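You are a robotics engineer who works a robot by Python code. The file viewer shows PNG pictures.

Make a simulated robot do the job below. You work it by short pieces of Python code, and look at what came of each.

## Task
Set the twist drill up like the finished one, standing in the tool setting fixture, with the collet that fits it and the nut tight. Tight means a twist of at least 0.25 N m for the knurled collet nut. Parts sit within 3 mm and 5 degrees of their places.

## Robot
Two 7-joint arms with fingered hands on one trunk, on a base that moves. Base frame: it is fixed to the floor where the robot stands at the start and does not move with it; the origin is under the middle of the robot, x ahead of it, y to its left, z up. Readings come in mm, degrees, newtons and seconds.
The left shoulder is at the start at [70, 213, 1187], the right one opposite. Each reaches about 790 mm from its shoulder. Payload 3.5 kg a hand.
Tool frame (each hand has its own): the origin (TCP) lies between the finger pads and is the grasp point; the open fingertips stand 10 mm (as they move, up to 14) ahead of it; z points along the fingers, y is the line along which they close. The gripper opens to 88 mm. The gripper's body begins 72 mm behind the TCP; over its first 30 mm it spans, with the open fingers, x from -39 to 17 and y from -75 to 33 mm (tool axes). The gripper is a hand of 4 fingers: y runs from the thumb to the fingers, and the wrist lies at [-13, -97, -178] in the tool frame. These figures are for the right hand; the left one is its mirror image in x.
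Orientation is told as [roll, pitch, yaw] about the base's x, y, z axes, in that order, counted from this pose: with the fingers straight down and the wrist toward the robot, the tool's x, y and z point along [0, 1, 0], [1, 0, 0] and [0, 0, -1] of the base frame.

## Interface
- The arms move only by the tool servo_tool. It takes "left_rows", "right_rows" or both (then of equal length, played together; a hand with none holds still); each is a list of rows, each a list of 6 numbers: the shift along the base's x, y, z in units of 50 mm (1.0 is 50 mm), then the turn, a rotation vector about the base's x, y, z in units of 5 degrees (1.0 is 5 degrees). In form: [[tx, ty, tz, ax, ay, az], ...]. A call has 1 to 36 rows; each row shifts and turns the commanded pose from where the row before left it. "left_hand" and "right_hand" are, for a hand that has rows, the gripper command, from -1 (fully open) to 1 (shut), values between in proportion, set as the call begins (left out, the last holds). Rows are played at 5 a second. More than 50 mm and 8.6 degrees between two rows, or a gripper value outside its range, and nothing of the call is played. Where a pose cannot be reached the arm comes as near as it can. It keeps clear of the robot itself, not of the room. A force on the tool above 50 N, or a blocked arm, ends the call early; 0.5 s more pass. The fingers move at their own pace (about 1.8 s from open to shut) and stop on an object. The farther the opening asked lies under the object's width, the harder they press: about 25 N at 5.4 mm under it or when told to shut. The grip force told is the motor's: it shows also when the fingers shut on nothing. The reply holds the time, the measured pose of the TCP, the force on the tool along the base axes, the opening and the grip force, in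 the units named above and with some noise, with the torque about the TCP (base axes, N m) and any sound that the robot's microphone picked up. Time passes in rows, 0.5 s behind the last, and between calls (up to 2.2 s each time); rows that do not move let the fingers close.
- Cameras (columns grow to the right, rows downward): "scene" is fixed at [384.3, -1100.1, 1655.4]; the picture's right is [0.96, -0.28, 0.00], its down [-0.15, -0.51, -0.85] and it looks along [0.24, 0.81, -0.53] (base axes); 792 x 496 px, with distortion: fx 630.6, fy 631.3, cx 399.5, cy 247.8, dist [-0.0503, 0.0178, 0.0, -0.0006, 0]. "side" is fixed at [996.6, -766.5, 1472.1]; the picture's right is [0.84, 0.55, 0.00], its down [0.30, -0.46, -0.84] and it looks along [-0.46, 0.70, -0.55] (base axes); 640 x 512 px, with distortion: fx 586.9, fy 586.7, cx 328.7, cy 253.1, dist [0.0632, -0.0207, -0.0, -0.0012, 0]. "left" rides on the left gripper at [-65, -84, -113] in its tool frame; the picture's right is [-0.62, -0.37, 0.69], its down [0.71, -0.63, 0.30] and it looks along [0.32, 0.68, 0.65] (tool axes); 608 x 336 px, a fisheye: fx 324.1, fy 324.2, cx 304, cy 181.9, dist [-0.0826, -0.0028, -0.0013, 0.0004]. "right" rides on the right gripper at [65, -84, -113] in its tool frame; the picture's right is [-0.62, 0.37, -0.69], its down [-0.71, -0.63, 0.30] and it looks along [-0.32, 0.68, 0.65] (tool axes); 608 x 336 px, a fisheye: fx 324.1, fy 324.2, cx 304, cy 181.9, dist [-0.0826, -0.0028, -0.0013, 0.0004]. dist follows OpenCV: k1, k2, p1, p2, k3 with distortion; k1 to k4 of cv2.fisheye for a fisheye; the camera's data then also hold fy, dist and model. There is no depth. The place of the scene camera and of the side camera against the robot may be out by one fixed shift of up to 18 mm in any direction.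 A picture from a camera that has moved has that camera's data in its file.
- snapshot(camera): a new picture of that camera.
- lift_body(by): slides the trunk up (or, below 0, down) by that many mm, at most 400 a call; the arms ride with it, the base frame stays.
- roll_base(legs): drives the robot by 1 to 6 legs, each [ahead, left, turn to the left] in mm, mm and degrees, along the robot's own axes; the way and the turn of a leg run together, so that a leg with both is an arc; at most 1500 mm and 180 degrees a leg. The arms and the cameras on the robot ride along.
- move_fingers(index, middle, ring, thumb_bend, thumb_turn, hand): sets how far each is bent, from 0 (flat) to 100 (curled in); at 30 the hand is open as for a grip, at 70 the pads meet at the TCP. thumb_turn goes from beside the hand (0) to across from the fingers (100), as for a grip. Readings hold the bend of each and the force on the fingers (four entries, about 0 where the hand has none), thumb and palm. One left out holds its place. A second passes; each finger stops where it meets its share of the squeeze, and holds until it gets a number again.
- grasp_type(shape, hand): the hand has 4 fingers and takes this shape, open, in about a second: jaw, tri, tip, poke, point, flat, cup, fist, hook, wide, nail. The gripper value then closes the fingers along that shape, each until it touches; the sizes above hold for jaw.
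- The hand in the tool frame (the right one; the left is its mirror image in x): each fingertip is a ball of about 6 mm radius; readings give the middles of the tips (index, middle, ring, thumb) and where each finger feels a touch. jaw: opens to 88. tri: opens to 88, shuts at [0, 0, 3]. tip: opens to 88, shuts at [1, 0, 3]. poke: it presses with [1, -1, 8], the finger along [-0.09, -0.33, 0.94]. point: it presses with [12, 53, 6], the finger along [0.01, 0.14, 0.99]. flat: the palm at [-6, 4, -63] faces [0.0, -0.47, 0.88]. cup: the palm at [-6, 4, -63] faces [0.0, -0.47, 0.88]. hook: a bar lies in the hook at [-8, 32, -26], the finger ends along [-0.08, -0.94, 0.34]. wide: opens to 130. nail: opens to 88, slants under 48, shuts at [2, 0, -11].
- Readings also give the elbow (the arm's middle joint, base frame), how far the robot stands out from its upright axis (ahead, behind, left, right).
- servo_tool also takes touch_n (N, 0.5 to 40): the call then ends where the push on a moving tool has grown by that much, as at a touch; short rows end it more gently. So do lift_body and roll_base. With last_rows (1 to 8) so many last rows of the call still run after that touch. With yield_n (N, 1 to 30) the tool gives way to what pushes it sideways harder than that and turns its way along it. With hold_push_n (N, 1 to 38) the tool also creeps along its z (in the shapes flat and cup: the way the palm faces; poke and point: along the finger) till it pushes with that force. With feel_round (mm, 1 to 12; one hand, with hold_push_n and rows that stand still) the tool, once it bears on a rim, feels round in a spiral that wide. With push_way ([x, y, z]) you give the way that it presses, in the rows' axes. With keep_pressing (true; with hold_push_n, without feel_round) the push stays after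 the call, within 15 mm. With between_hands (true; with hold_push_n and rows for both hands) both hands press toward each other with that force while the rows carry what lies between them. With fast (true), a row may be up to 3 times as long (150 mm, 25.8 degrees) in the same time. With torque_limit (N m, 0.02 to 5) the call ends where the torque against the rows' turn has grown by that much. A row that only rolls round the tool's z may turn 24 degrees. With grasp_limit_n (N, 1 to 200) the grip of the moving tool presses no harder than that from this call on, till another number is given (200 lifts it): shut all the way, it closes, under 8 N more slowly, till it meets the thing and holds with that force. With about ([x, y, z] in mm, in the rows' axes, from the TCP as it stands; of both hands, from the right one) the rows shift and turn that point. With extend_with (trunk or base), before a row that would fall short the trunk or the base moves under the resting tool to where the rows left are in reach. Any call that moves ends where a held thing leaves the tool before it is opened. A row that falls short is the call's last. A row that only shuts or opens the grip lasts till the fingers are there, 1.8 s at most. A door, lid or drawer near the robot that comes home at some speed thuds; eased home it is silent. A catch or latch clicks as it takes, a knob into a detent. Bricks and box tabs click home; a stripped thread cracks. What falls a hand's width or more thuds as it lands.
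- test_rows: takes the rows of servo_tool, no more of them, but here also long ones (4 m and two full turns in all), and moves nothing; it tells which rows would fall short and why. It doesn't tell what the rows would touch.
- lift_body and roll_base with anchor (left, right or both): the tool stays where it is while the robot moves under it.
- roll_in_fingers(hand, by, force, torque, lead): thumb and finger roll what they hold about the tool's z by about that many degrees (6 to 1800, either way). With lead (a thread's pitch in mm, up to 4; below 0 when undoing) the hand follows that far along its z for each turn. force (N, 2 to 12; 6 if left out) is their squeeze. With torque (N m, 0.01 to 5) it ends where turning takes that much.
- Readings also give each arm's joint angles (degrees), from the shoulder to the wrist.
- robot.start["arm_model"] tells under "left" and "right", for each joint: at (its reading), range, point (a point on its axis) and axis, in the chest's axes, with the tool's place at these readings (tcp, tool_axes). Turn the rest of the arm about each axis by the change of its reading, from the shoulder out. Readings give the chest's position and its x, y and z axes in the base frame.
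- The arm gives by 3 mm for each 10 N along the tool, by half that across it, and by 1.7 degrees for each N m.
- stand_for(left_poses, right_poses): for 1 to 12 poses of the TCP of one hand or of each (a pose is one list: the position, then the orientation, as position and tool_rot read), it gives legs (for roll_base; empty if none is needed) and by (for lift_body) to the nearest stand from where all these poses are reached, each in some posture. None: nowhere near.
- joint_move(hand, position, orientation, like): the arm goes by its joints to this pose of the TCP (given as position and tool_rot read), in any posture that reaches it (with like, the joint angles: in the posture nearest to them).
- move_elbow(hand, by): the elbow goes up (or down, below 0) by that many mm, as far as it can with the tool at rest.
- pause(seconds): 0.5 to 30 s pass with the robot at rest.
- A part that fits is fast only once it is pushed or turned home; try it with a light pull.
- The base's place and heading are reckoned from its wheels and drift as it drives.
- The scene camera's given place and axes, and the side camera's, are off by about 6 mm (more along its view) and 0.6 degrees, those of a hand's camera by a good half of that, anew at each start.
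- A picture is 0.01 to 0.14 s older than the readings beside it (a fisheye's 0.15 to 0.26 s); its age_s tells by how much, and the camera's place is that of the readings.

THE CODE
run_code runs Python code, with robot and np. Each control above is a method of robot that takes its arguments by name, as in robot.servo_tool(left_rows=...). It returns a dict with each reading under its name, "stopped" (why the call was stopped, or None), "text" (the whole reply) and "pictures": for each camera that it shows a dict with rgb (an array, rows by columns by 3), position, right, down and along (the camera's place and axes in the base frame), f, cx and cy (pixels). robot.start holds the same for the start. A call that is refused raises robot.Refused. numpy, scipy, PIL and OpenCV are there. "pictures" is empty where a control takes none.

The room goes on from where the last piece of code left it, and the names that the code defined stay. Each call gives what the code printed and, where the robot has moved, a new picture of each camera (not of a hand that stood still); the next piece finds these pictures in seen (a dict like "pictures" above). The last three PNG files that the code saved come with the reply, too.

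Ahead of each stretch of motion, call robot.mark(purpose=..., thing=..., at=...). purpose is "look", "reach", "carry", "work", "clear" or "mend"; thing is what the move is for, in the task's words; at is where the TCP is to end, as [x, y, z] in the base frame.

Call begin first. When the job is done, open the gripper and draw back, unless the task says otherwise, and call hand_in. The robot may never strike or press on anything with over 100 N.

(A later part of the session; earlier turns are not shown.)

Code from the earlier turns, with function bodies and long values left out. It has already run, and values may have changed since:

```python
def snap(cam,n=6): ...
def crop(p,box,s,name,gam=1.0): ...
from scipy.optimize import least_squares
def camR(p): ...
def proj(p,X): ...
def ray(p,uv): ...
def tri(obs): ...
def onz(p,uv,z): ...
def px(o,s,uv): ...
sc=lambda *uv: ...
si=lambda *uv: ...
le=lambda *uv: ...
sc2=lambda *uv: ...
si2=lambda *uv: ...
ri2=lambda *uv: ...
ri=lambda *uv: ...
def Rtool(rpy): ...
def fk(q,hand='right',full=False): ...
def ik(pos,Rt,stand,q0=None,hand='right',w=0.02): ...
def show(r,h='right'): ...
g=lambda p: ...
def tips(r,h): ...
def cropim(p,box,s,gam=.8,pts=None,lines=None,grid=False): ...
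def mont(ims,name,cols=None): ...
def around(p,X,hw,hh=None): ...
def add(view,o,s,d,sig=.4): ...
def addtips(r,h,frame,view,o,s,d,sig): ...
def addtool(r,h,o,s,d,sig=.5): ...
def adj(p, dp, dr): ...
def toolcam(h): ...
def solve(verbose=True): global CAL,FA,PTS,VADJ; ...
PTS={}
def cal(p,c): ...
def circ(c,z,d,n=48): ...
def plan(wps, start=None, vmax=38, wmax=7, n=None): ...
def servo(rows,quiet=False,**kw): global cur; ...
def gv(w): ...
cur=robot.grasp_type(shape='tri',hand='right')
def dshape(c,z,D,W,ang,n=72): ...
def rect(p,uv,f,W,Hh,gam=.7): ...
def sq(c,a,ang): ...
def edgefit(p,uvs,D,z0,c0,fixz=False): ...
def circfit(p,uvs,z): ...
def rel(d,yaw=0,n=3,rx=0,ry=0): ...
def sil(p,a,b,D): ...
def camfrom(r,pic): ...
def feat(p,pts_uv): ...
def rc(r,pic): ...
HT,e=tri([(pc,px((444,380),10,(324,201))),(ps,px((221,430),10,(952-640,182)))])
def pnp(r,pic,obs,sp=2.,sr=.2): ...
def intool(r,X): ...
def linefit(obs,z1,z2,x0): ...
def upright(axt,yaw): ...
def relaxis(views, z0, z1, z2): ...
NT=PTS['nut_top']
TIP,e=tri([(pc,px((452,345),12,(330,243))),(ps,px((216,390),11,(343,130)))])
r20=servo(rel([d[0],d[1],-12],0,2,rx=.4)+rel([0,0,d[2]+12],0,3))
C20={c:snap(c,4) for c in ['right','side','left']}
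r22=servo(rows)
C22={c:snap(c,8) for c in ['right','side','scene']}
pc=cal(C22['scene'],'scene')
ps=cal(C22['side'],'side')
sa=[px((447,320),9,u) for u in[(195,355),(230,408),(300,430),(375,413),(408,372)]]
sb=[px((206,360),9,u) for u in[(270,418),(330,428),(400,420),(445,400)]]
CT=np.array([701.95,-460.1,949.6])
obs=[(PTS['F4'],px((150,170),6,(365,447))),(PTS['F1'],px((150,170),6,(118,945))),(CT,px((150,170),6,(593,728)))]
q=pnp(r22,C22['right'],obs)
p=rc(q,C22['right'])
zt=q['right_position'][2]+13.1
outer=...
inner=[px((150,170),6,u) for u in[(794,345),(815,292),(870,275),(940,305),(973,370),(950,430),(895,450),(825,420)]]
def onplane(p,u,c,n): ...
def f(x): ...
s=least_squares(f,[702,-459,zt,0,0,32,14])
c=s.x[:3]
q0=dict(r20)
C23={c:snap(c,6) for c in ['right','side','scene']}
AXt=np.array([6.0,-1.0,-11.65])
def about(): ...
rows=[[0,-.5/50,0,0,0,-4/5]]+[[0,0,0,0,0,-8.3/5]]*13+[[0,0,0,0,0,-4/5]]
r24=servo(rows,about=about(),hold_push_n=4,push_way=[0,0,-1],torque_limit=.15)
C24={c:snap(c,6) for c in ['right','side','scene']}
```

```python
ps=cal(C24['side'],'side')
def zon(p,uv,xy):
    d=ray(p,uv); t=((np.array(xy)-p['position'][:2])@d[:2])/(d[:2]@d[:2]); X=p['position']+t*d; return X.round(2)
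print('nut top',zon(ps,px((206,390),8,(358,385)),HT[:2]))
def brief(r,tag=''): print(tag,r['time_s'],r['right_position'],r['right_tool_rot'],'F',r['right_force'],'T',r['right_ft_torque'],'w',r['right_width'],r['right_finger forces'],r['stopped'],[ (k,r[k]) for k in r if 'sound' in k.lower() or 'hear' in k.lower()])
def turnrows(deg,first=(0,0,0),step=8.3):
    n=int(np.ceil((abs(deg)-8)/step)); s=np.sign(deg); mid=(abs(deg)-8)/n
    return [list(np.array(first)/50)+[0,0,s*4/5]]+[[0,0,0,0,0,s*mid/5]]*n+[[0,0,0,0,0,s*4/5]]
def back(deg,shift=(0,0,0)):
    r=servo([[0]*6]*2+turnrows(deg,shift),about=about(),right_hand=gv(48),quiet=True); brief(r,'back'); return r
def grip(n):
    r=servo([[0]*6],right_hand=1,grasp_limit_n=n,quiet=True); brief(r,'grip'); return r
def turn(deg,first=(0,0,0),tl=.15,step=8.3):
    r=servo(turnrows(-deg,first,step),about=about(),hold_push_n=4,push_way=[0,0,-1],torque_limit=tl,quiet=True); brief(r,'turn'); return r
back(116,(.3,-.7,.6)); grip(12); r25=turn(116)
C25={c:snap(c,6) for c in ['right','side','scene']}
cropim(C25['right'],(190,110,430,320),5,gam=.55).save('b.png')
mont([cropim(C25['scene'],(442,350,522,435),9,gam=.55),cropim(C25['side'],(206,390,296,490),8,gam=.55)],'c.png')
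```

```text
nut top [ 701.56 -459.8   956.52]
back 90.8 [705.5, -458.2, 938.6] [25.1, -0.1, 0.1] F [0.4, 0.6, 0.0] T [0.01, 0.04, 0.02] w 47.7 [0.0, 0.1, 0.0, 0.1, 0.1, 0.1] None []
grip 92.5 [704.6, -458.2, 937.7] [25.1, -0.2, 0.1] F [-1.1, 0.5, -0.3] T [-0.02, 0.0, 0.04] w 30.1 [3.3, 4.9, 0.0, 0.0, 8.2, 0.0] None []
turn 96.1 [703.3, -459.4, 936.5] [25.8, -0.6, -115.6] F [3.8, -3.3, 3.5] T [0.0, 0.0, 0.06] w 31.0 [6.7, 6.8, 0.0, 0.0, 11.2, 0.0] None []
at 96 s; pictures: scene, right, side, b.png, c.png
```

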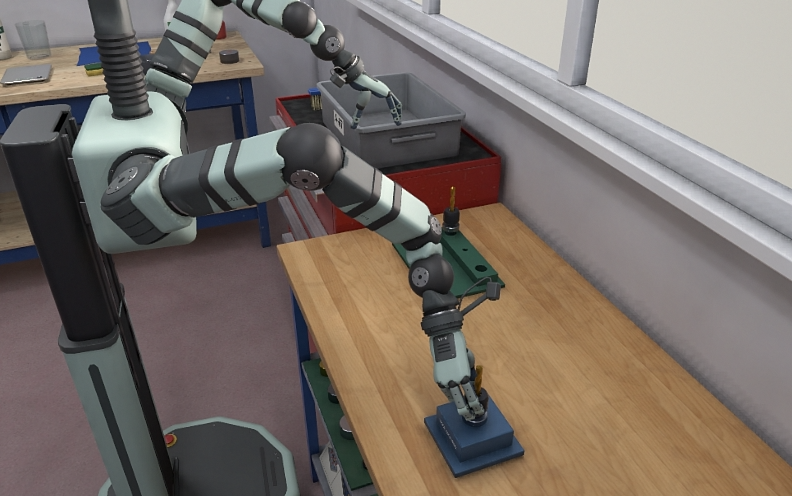

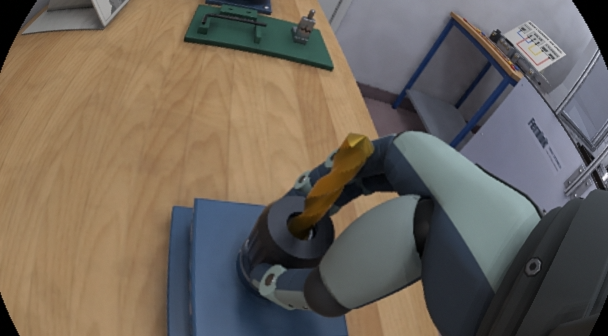

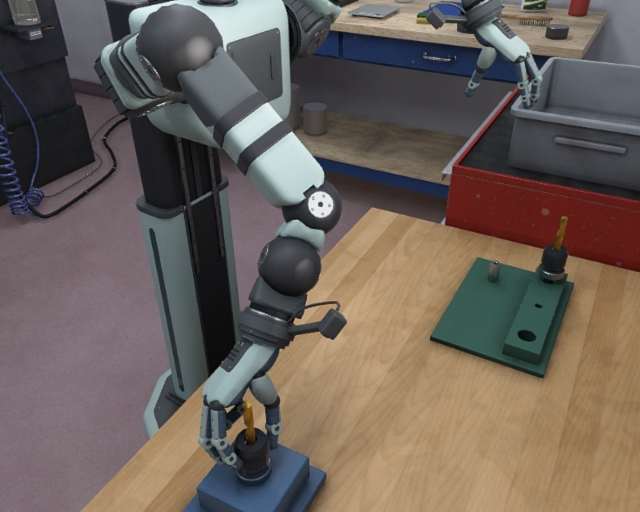

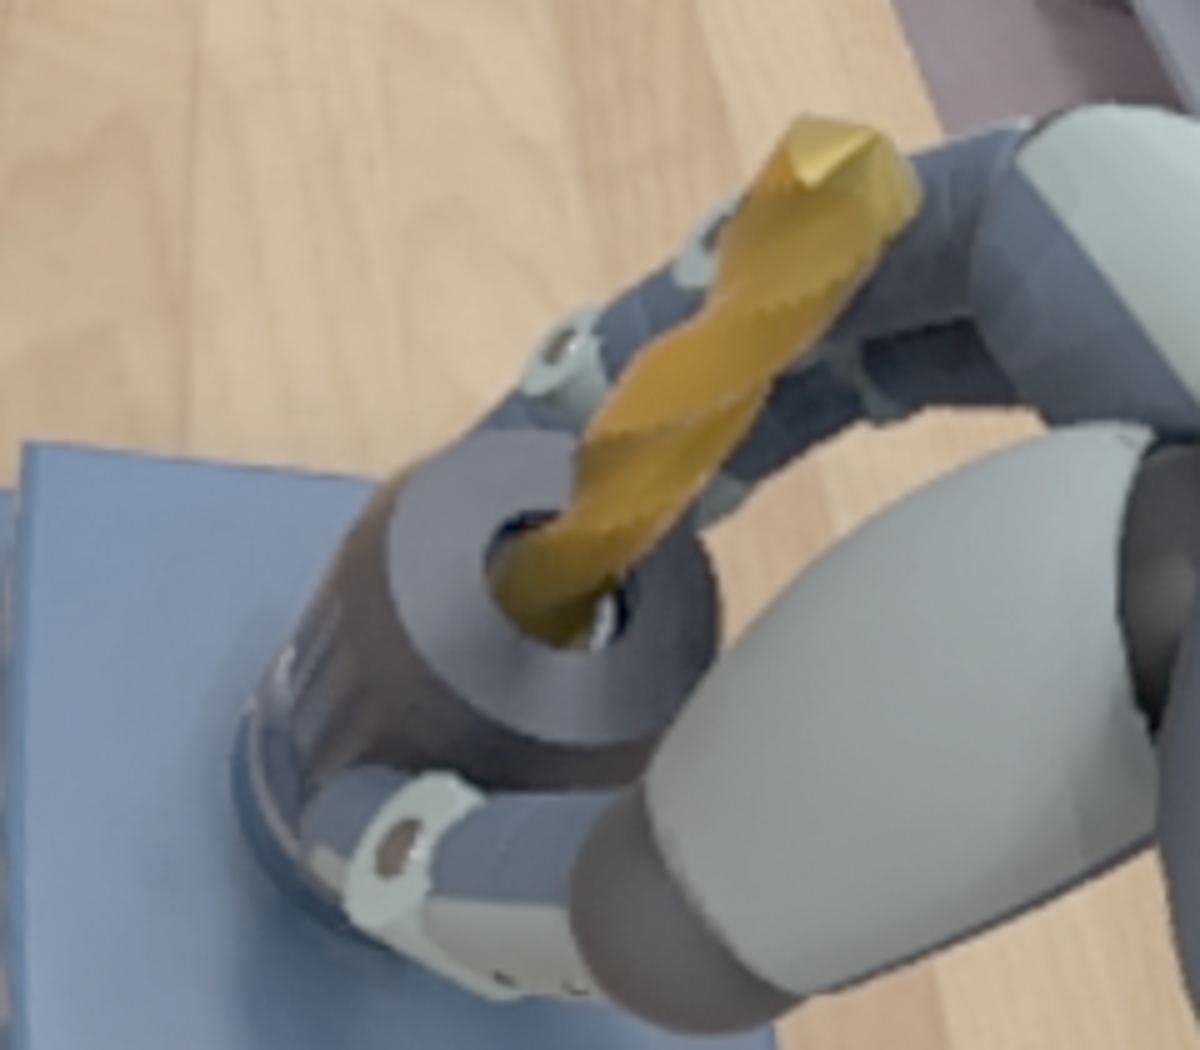

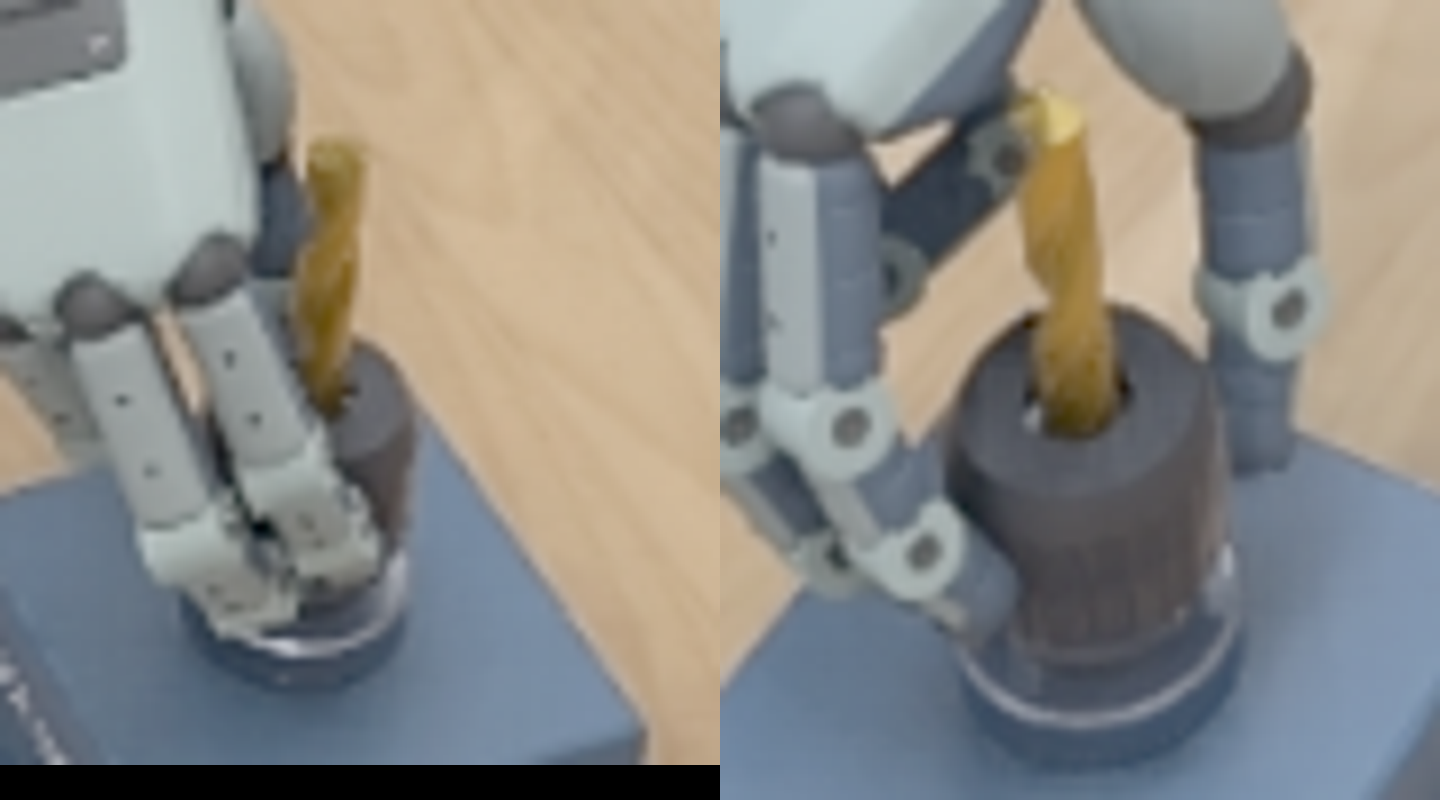

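```python
print('nut top',zon(ps,px((206,390),8,(359,392)),HT[:2]))
def turn2(deg,tl=.15,step=8.3,lead=3.):
    rows=turnrows(-deg,(0,0,0),step)
    for x in rows: x[2]+=x[5]*5/360*lead/50
    r=servo(rows,about=about(),torque_limit=tl,quiet=True); brief(r,'turn'); return r
back(116,(0,0,5.5)); grip(12); r26=turn2(116)
C26={c:snap(c,6) for c in ['right','side','scene']}
cropim(C26['right'],(190,110,430,320),5,gam=.55).save('b.png')
mont([cropim(C26['scene'],(442,350,522,435),9,gam=.55),cropim(C26['side'],(206,390,296,490),8,gam=.55)],'c.png')
```

```text
nut top [ 701.59 -459.77  955.1 ]
back 102.0 [705.1, -458.2, 937.9] [25.0, -0.1, -0.1] F [-0.1, -0.5, 0.4] T [-0.01, -0.02, 0.02] w 47.9 [0.0, 0.0, 0.1, 0.0, 0.0, 0.0] None []
grip 103.3 [705.5, -457.9, 938.4] [25.0, -0.1, -0.2] F [2.1, 1.0, -0.3] T [0.0, -0.01, 0.0] w 32.5 [1.7, 2.1, 0.0, 0.0, 2.4, 0.0] None []
turn 107.0 [703.1, -460.8, 934.0] [25.8, -0.8, -115.8] F [2.6, -5.0, 9.7] T [-0.06, 0.0, 0.02] w 29.7 [6.6, 7.6, 0.0, 0.0, 9.8, 0.0] None []
at 107 s; pictures: scene, side, b.png, c.png
```

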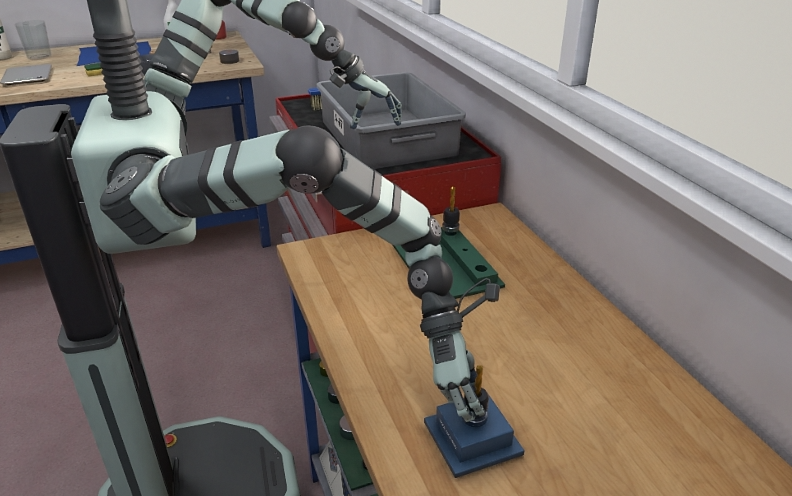

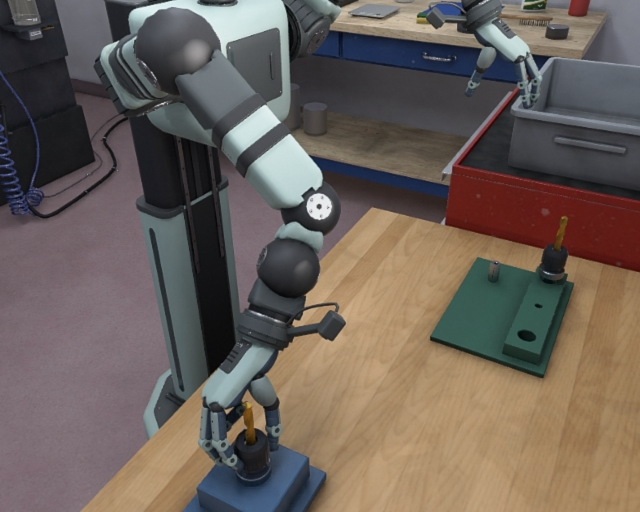

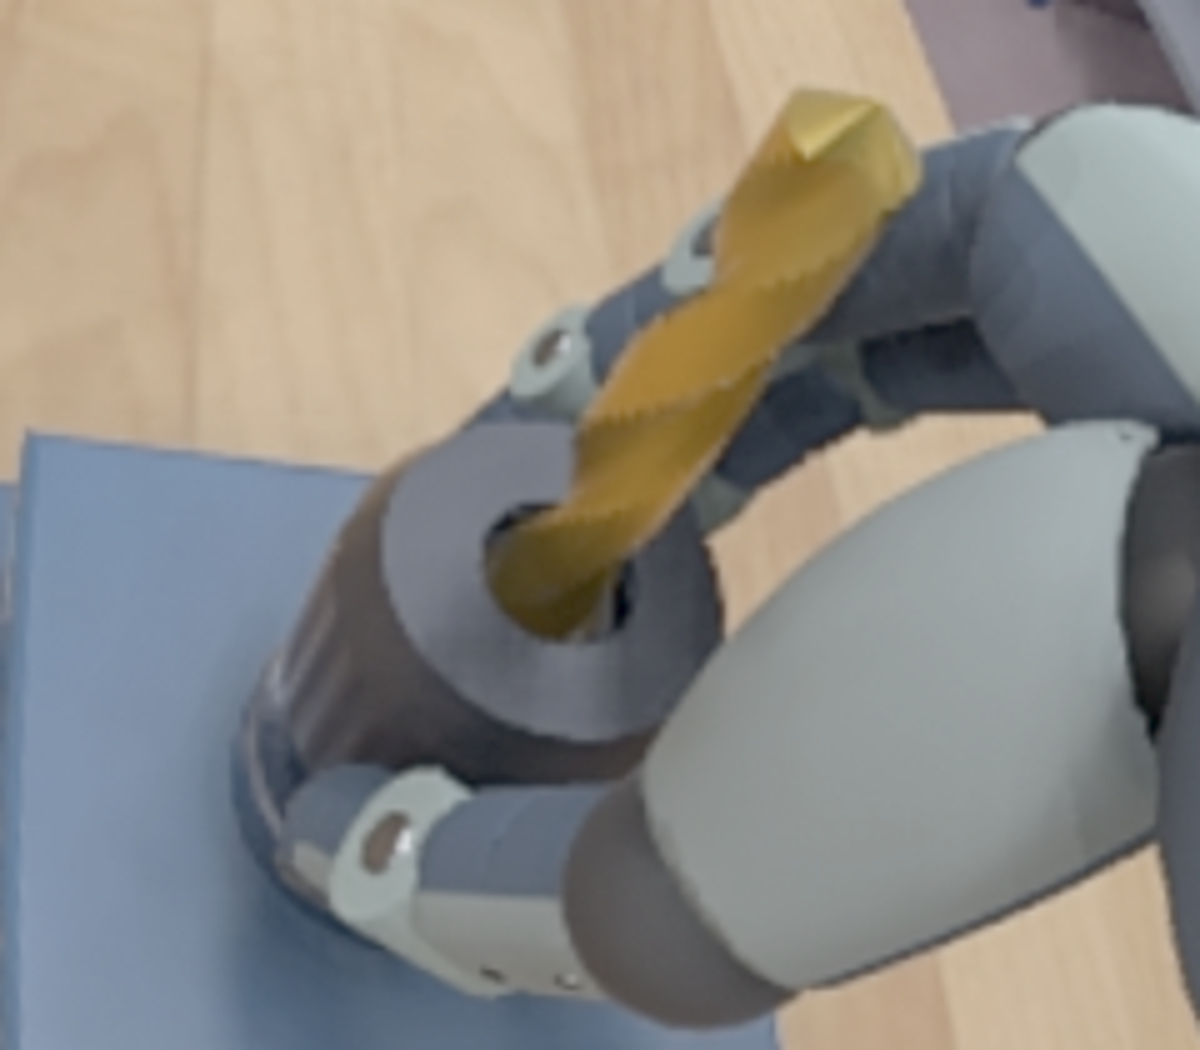

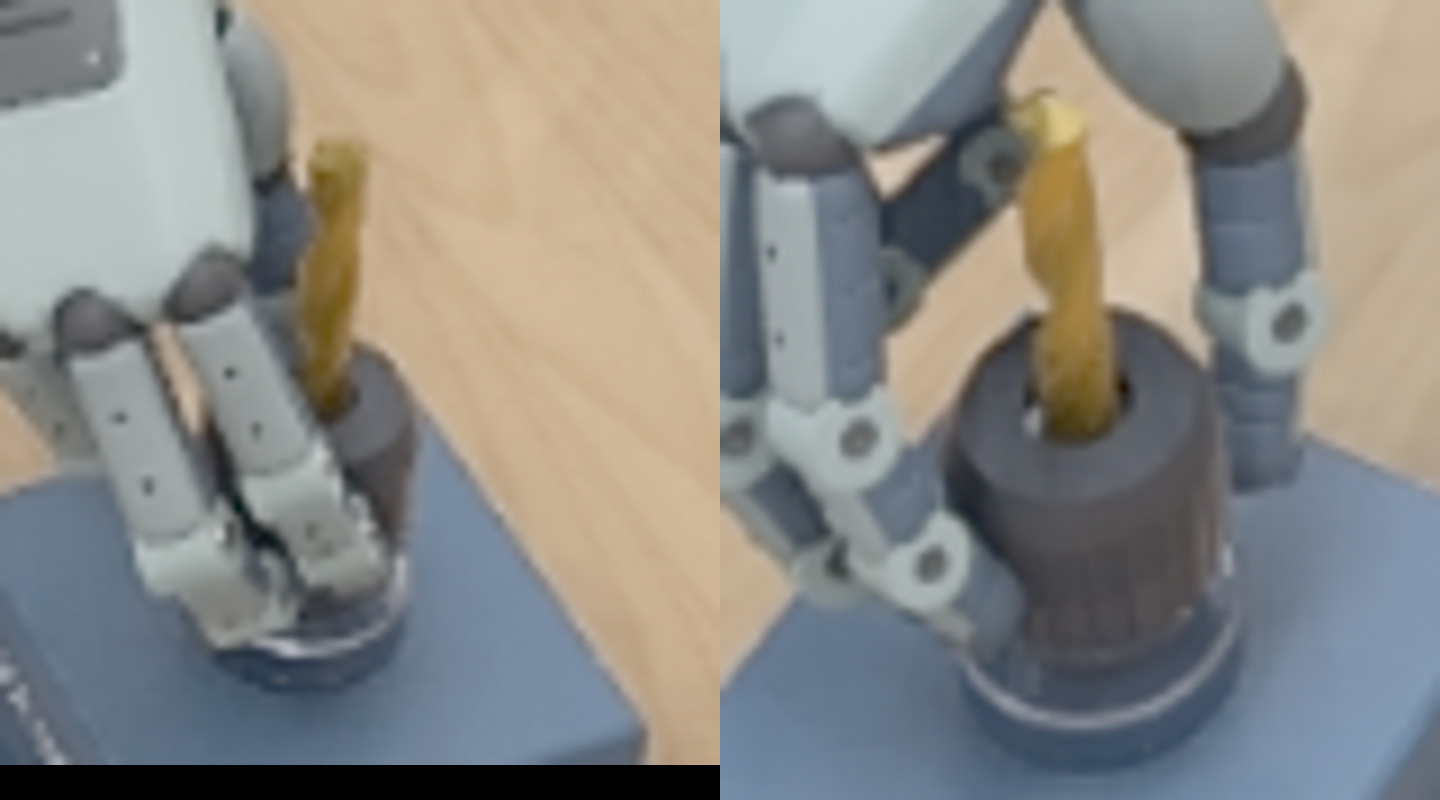

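```python
print('nut top',zon(ps,px((206,390),8,(359,397)),HT[:2]))
def turnrows(deg,dz=0.,step=8.3):
    n=int(np.ceil((abs(deg)-8)/step)); a=np.sign(deg)*np.r_[4,np.full(n,(abs(deg)-8)/n),4]
    R=np.zeros((n+2,6)); R[:,5]=a/5; R[:,2]=dz*a/deg/50; return R.tolist()
def back(deg,up1=0,up2=0):
    r=servo([[0,0,up1/50,0,0,0],[0]*6]+turnrows(deg,up2),about=about(),right_hand=gv(48),quiet=True); brief(r,'back'); return r
def turn2(deg,tl=.15,step=8.3,lead=3.,g=12,wait=4):
    rows=[[0]*6]*wait+turnrows(-deg,-lead*deg/360,step)
    r=servo(rows,about=about(),torque_limit=tl,right_hand=1,grasp_limit_n=g,quiet=True); brief(r,'turn'); return r
back(116,8,6)
dz=940.5-cur['right_position'][2]; print(dz)
assert abs(dz)<3.5
r27=turn2(116)
C27={c:snap(c,6) for c in ['right','side','scene']}
cropim(C27['right'],(190,110,430,320),5,gam=.55).save('b.png')
mont([cropim(C27['scene'],(442,350,522,435),9,gam=.55),cropim(C27['side'],(206,390,296,490),8,gam=.55)],'c.png')
```

```text
nut top [ 701.54 -459.82  954.11]
back 110.9 [703.8, -457.7, 940.0] [25.2, 0.1, 0.1] F [-0.2, 0.5, -0.3] T [-0.02, 0.0, 0.02] w 49.0 [0.1, 0.0, 0.0, 0.0, 0.1, 0.1] None []
0.5
turn 116.0 [703.3, -459.2, 940.1] [25.7, -0.4, -115.6] F [5.4, -4.9, -0.2] T [-0.06, 0.01, 0.02] w 30.8 [5.9, 7.2, 0.0, 0.0, 9.4, 0.1] None []
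at 116 s; pictures: scene, right, side, b.png, c.png
```

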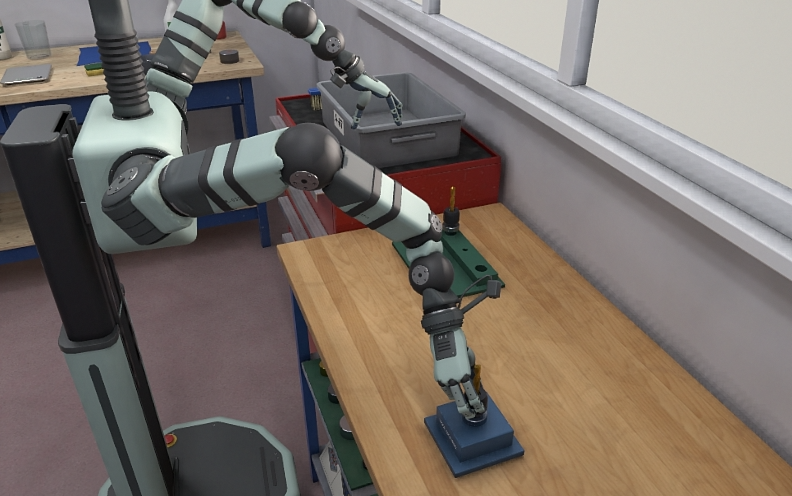

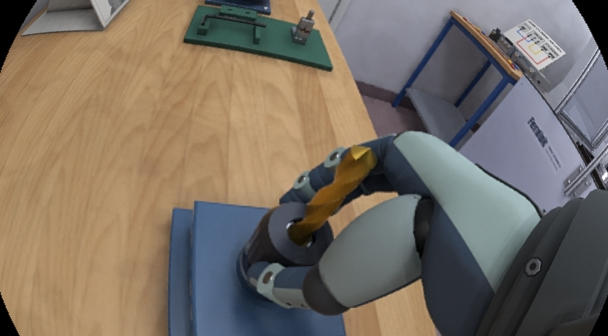

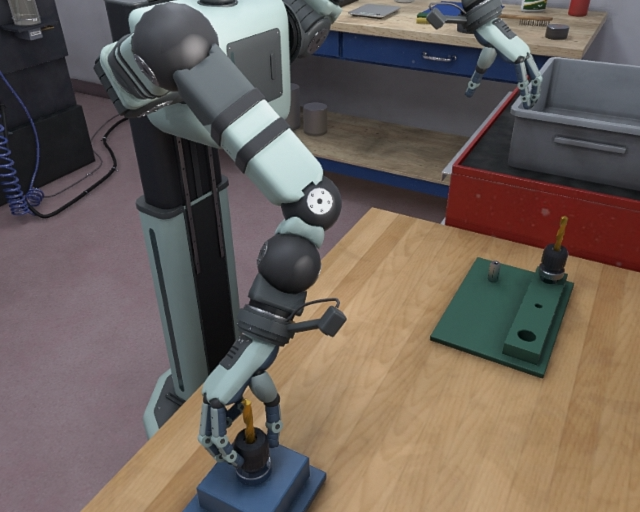

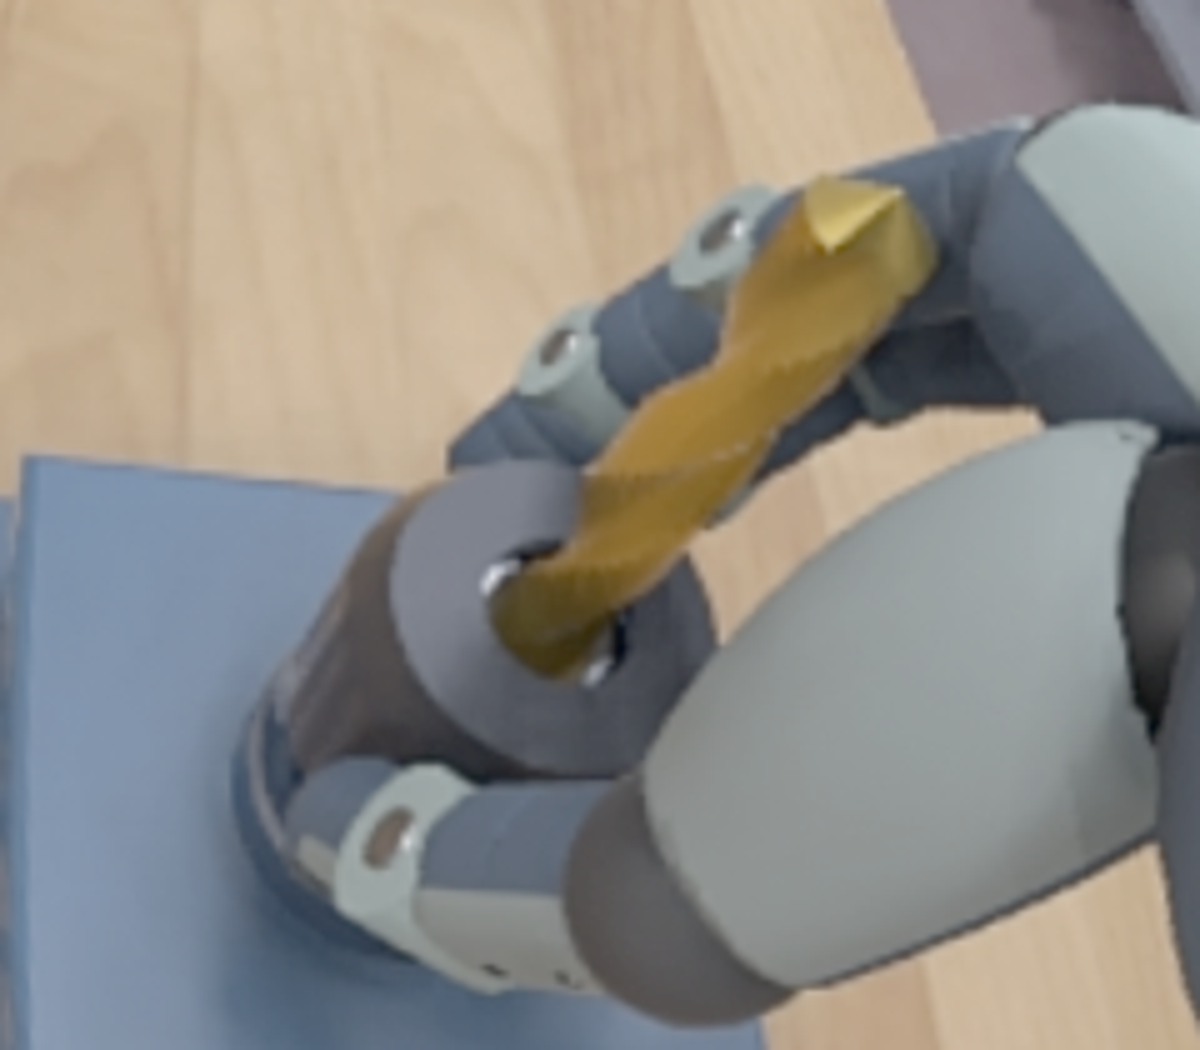

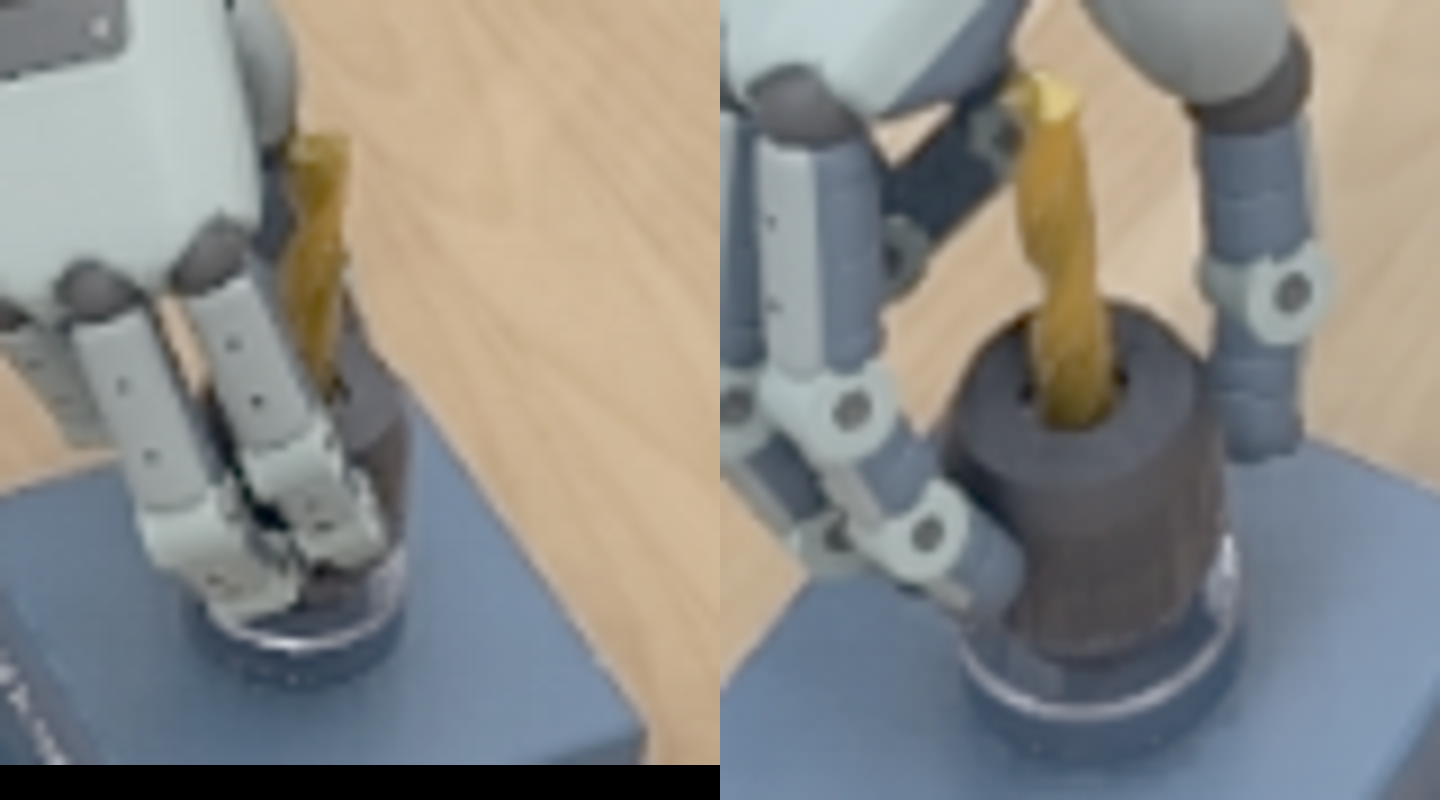

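```python
def turnrows(deg,d=(0,0,0),step=8.3):
    n=int(np.ceil((abs(deg)-8)/step)); a=np.sign(deg)*np.r_[4,np.full(n,(abs(deg)-8)/n),4]
    R=np.zeros((n+2,6)); R[:,5]=a/5; R[:,:3]=np.outer(a/deg,d)/50; return R.tolist()
SH=np.array([2.5,-2.3,0])
def back(deg,d=(0,0,0)):
    r=servo([[0]*6]*2+turnrows(deg,d),about=about(),right_hand=gv(48),quiet=True); brief(r,'back'); return r
def turn2(deg,tl=.12,step=8.3,lead=3.,g=12,wait=4):
    rows=[[0]*6]*wait+turnrows(-deg,SH*deg/116+[0,0,-lead*deg/360],step)
    r=servo(rows,about=about(),torque_limit=tl,right_hand=1,grasp_limit_n=g,quiet=True); brief(r,'turn'); return r
back(116,(0,0,-.7)); 
Cb={c:snap(c,4) for c in ['right']}; rb=cur
r28=turn2(116)
C28={c:snap(c,6) for c in ['right','side','scene']}
mont([cropim(Cb['right'],(230,120,390,320),4,gam=.55),cropim(C28['right'],(230,120,390,320),4,gam=.55)],'b.png')
mont([cropim(C28['scene'],(442,350,522,435),9,gam=.55),cropim(C28['side'],(206,390,296,490),8,gam=.55)],'c.png')
```

```text
back 122.3 [705.4, -456.9, 938.1] [25.2, 0.0, 0.1] F [0.5, -0.3, -0.3] T [0.0, 0.01, -0.02] w 48.2 [0.0, 0.0, 0.0, 0.0, 0.0, 0.0] None []
turn 127.4 [705.5, -460.5, 937.9] [25.3, 0.0, -116.3] F [1.7, -3.7, 0.6] T [-0.02, -0.01, 0.04] w 28.4 [5.9, 7.5, 0.0, 0.1, 10.8, 0.1] None []
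at 127 s; pictures: scene, side, b.png, c.png
```

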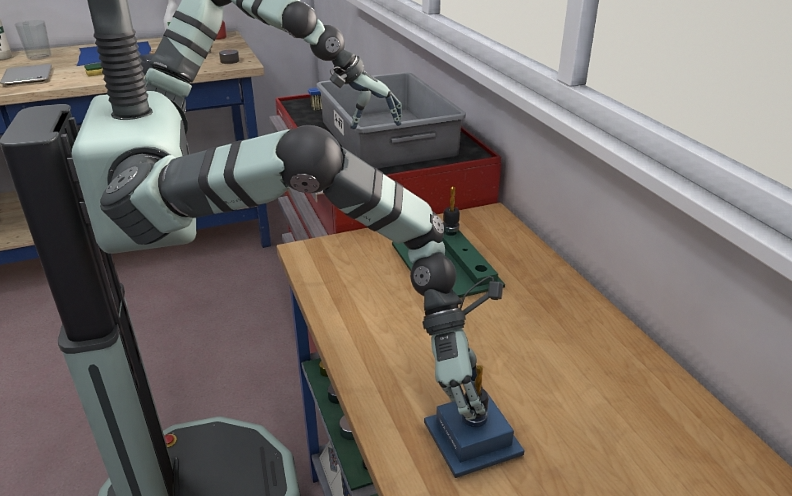

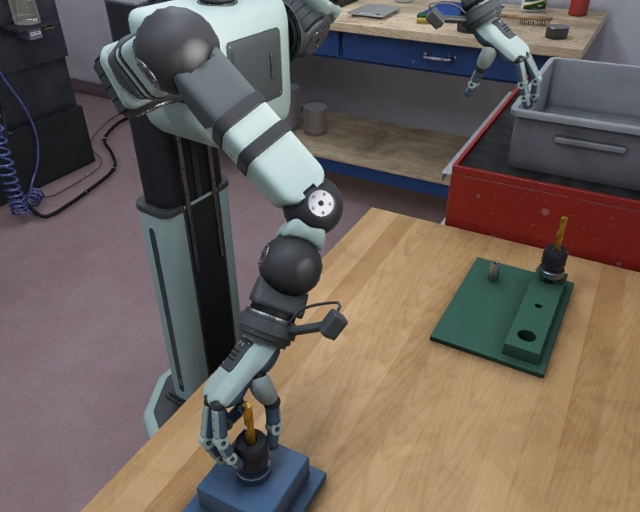

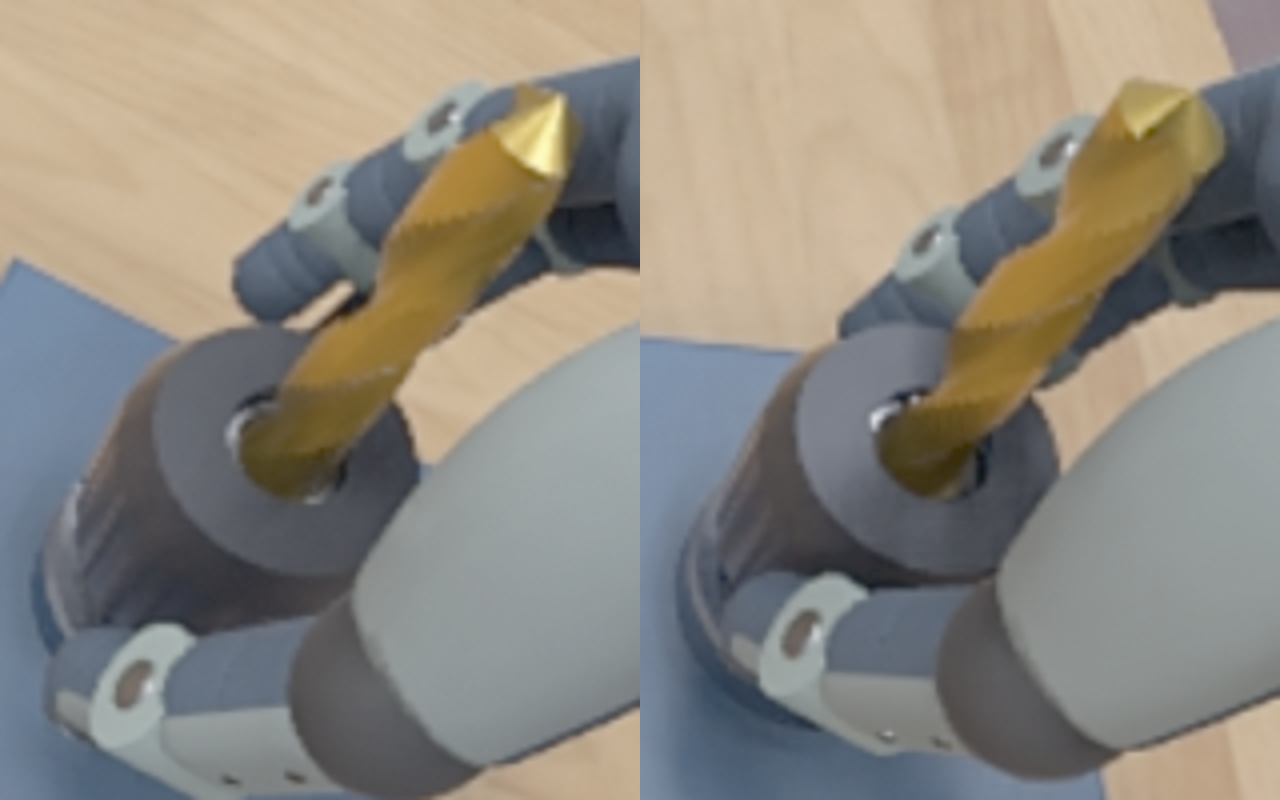

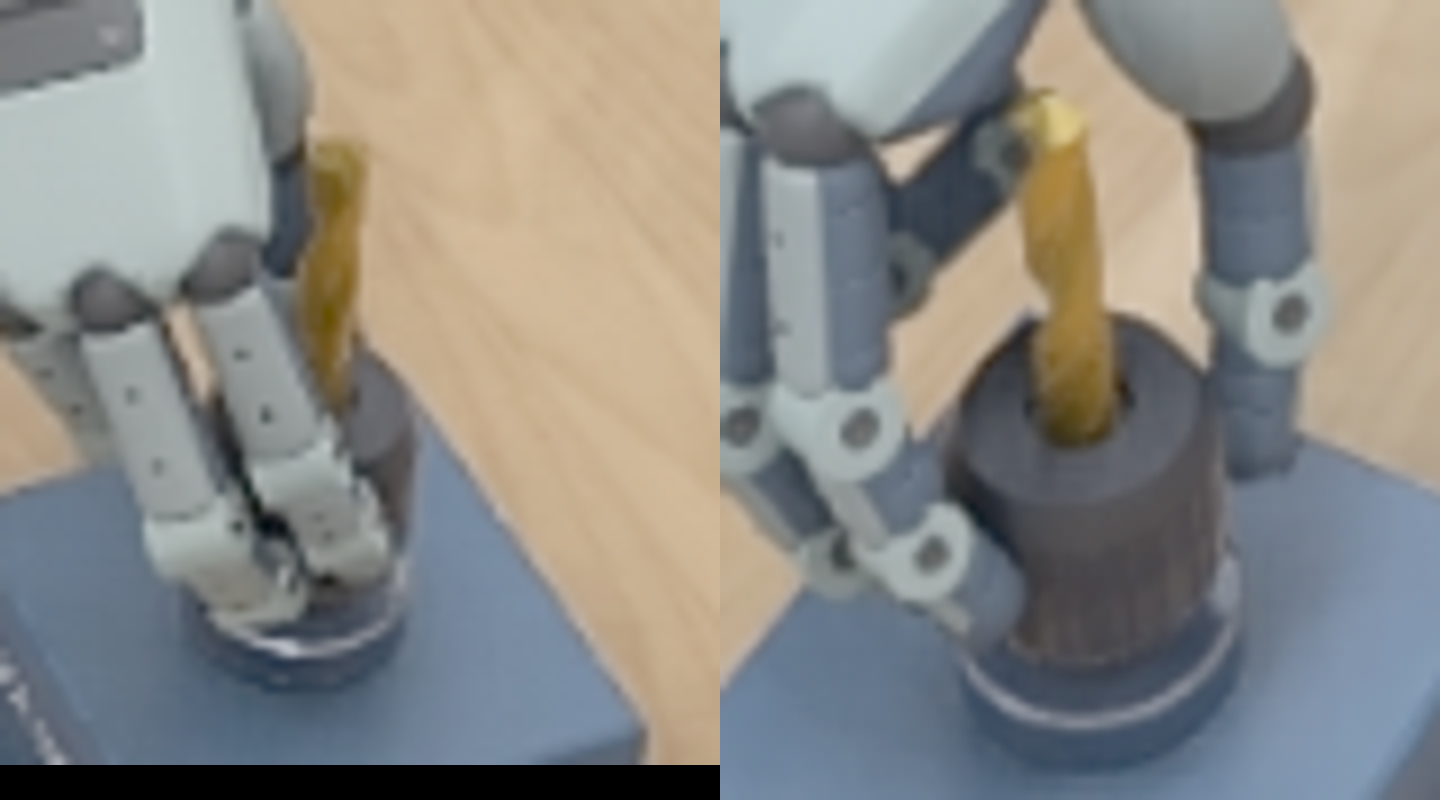

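```python
print('nut top',zon(ps,px((206,390),8,(359,403)),HT[:2]))
for i in range(2):
    back(116,-SH+[0,0,.2]); r29=turn2(116,lead=2)
    if r29['stopped']: break
C29={c:snap(c,6) for c in ['right','side','scene']}
cropim(C29['right'],(230,120,390,320),5,gam=.55).save('b.png')
mont([cropim(C29['scene'],(442,350,522,435),9,gam=.55),cropim(C29['side'],(206,390,296,490),8,gam=.55)],'c.png')
```

```text
nut top [ 701.48 -459.88  952.92]
back 132.5 [704.5, -457.2, 938.2] [25.0, -0.4, 0.2] F [-0.5, 0.4, -0.6] T [0.01, 0.01, 0.01] w 48.9 [0.0, 0.0, 0.0, 0.0, 0.0, 0.0] None []
turn 137.6 [705.6, -462.1, 937.6] [25.1, -0.2, -116.1] F [-0.1, -1.5, -1.0] T [0.0, 0.0, 0.05] w 29.5 [4.0, 4.8, 0.1, 0.0, 7.3, 0.1] None []
back 142.6 [703.4, -457.3, 937.7] [24.8, 0.0, -0.1] F [-0.8, 1.3, 0.1] T [0.03, 0.01, 0.0] w 48.9 [0.0, 0.1, 0.0, 0.1, 0.1, 0.0] None []
turn 147.6 [705.7, -460.1, 937.5] [25.3, -0.3, -116.1] F [1.9, -3.4, 0.5] T [-0.01, -0.02, 0.05] w 28.4 [5.9, 7.0, 0.0, 0.1, 10.9, 0.0] None []
at 148 s; pictures: scene, side, b.png, c.png
```

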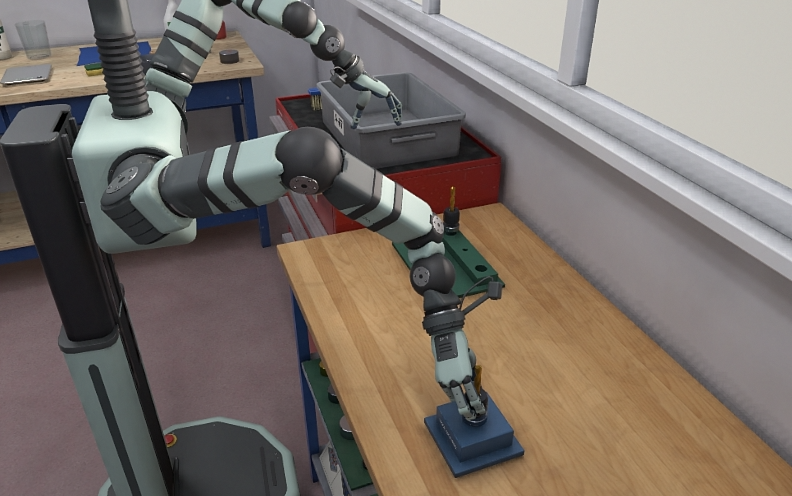

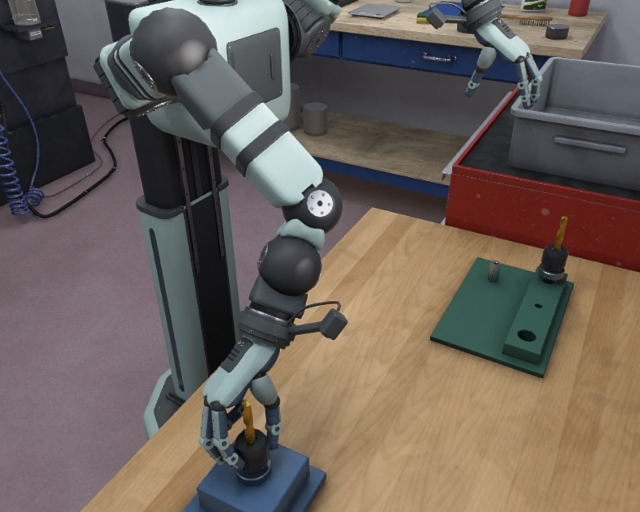

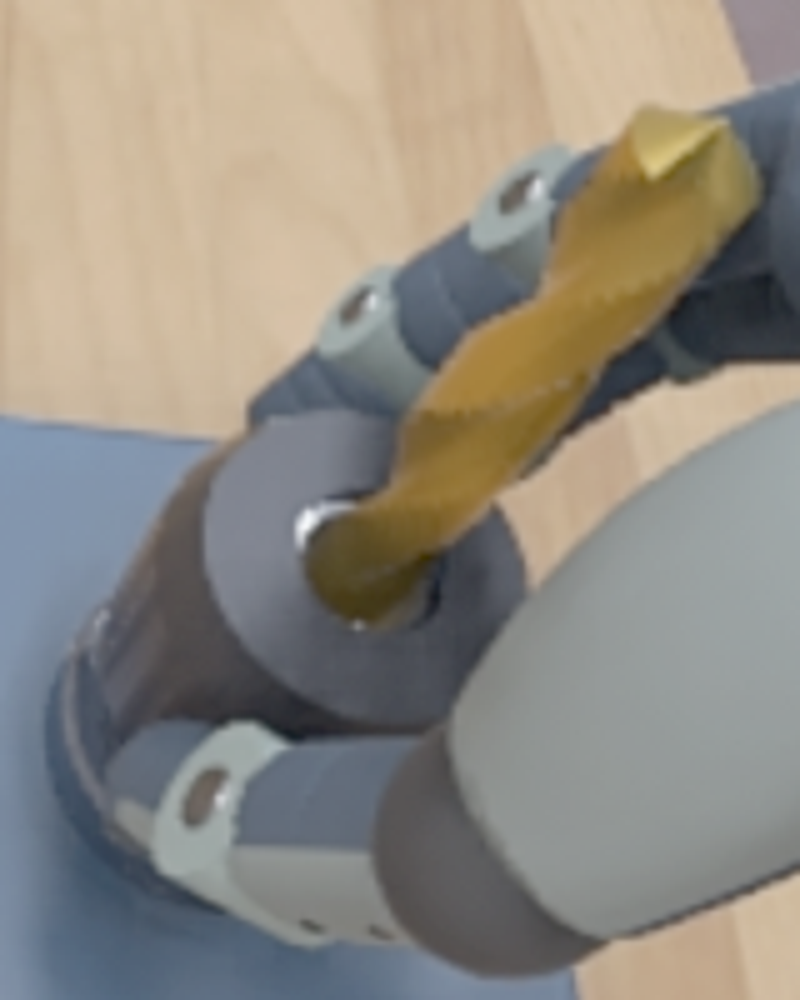

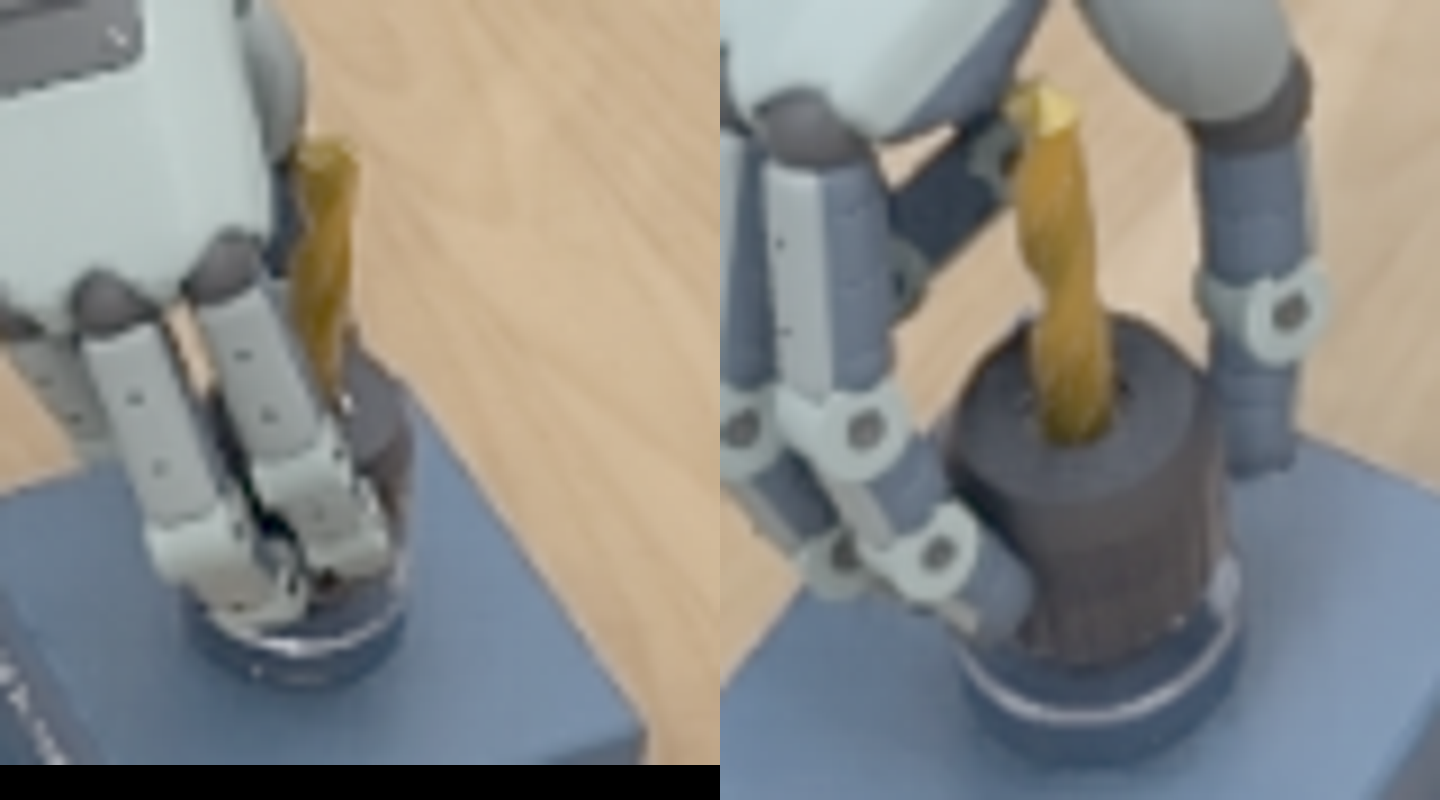

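```python
back(116,-SH+[0,0,.2]); r30=turn2(116,lead=2,step=7)
C30={c:snap(c,6) for c in ['right','side','scene']}
cropim(C30['right'],(230,120,390,320),5,gam=.55).save('b.png')
mont([cropim(C30['scene'],(442,350,522,435),9,gam=.55),cropim(C30['side'],(206,390,296,490),8,gam=.55)],'c.png')
```

```text
back 152.6 [704.7, -457.5, 936.8] [25.0, -0.3, 0.1] F [0.4, -0.4, -0.1] T [0.0, -0.03, 0.02] w 48.7 [0.0, 0.0, 0.0, 0.0, 0.1, 0.1] None []
turn 158.2 [703.7, -459.9, 937.1] [25.3, -0.2, -115.9] F [1.1, -3.4, -0.4] T [-0.06, 0.04, 0.02] w 28.6 [5.8, 7.2, 0.0, 0.1, 10.2, 0.0] None []
at 158 s; pictures: scene, side, b.png, c.png
```

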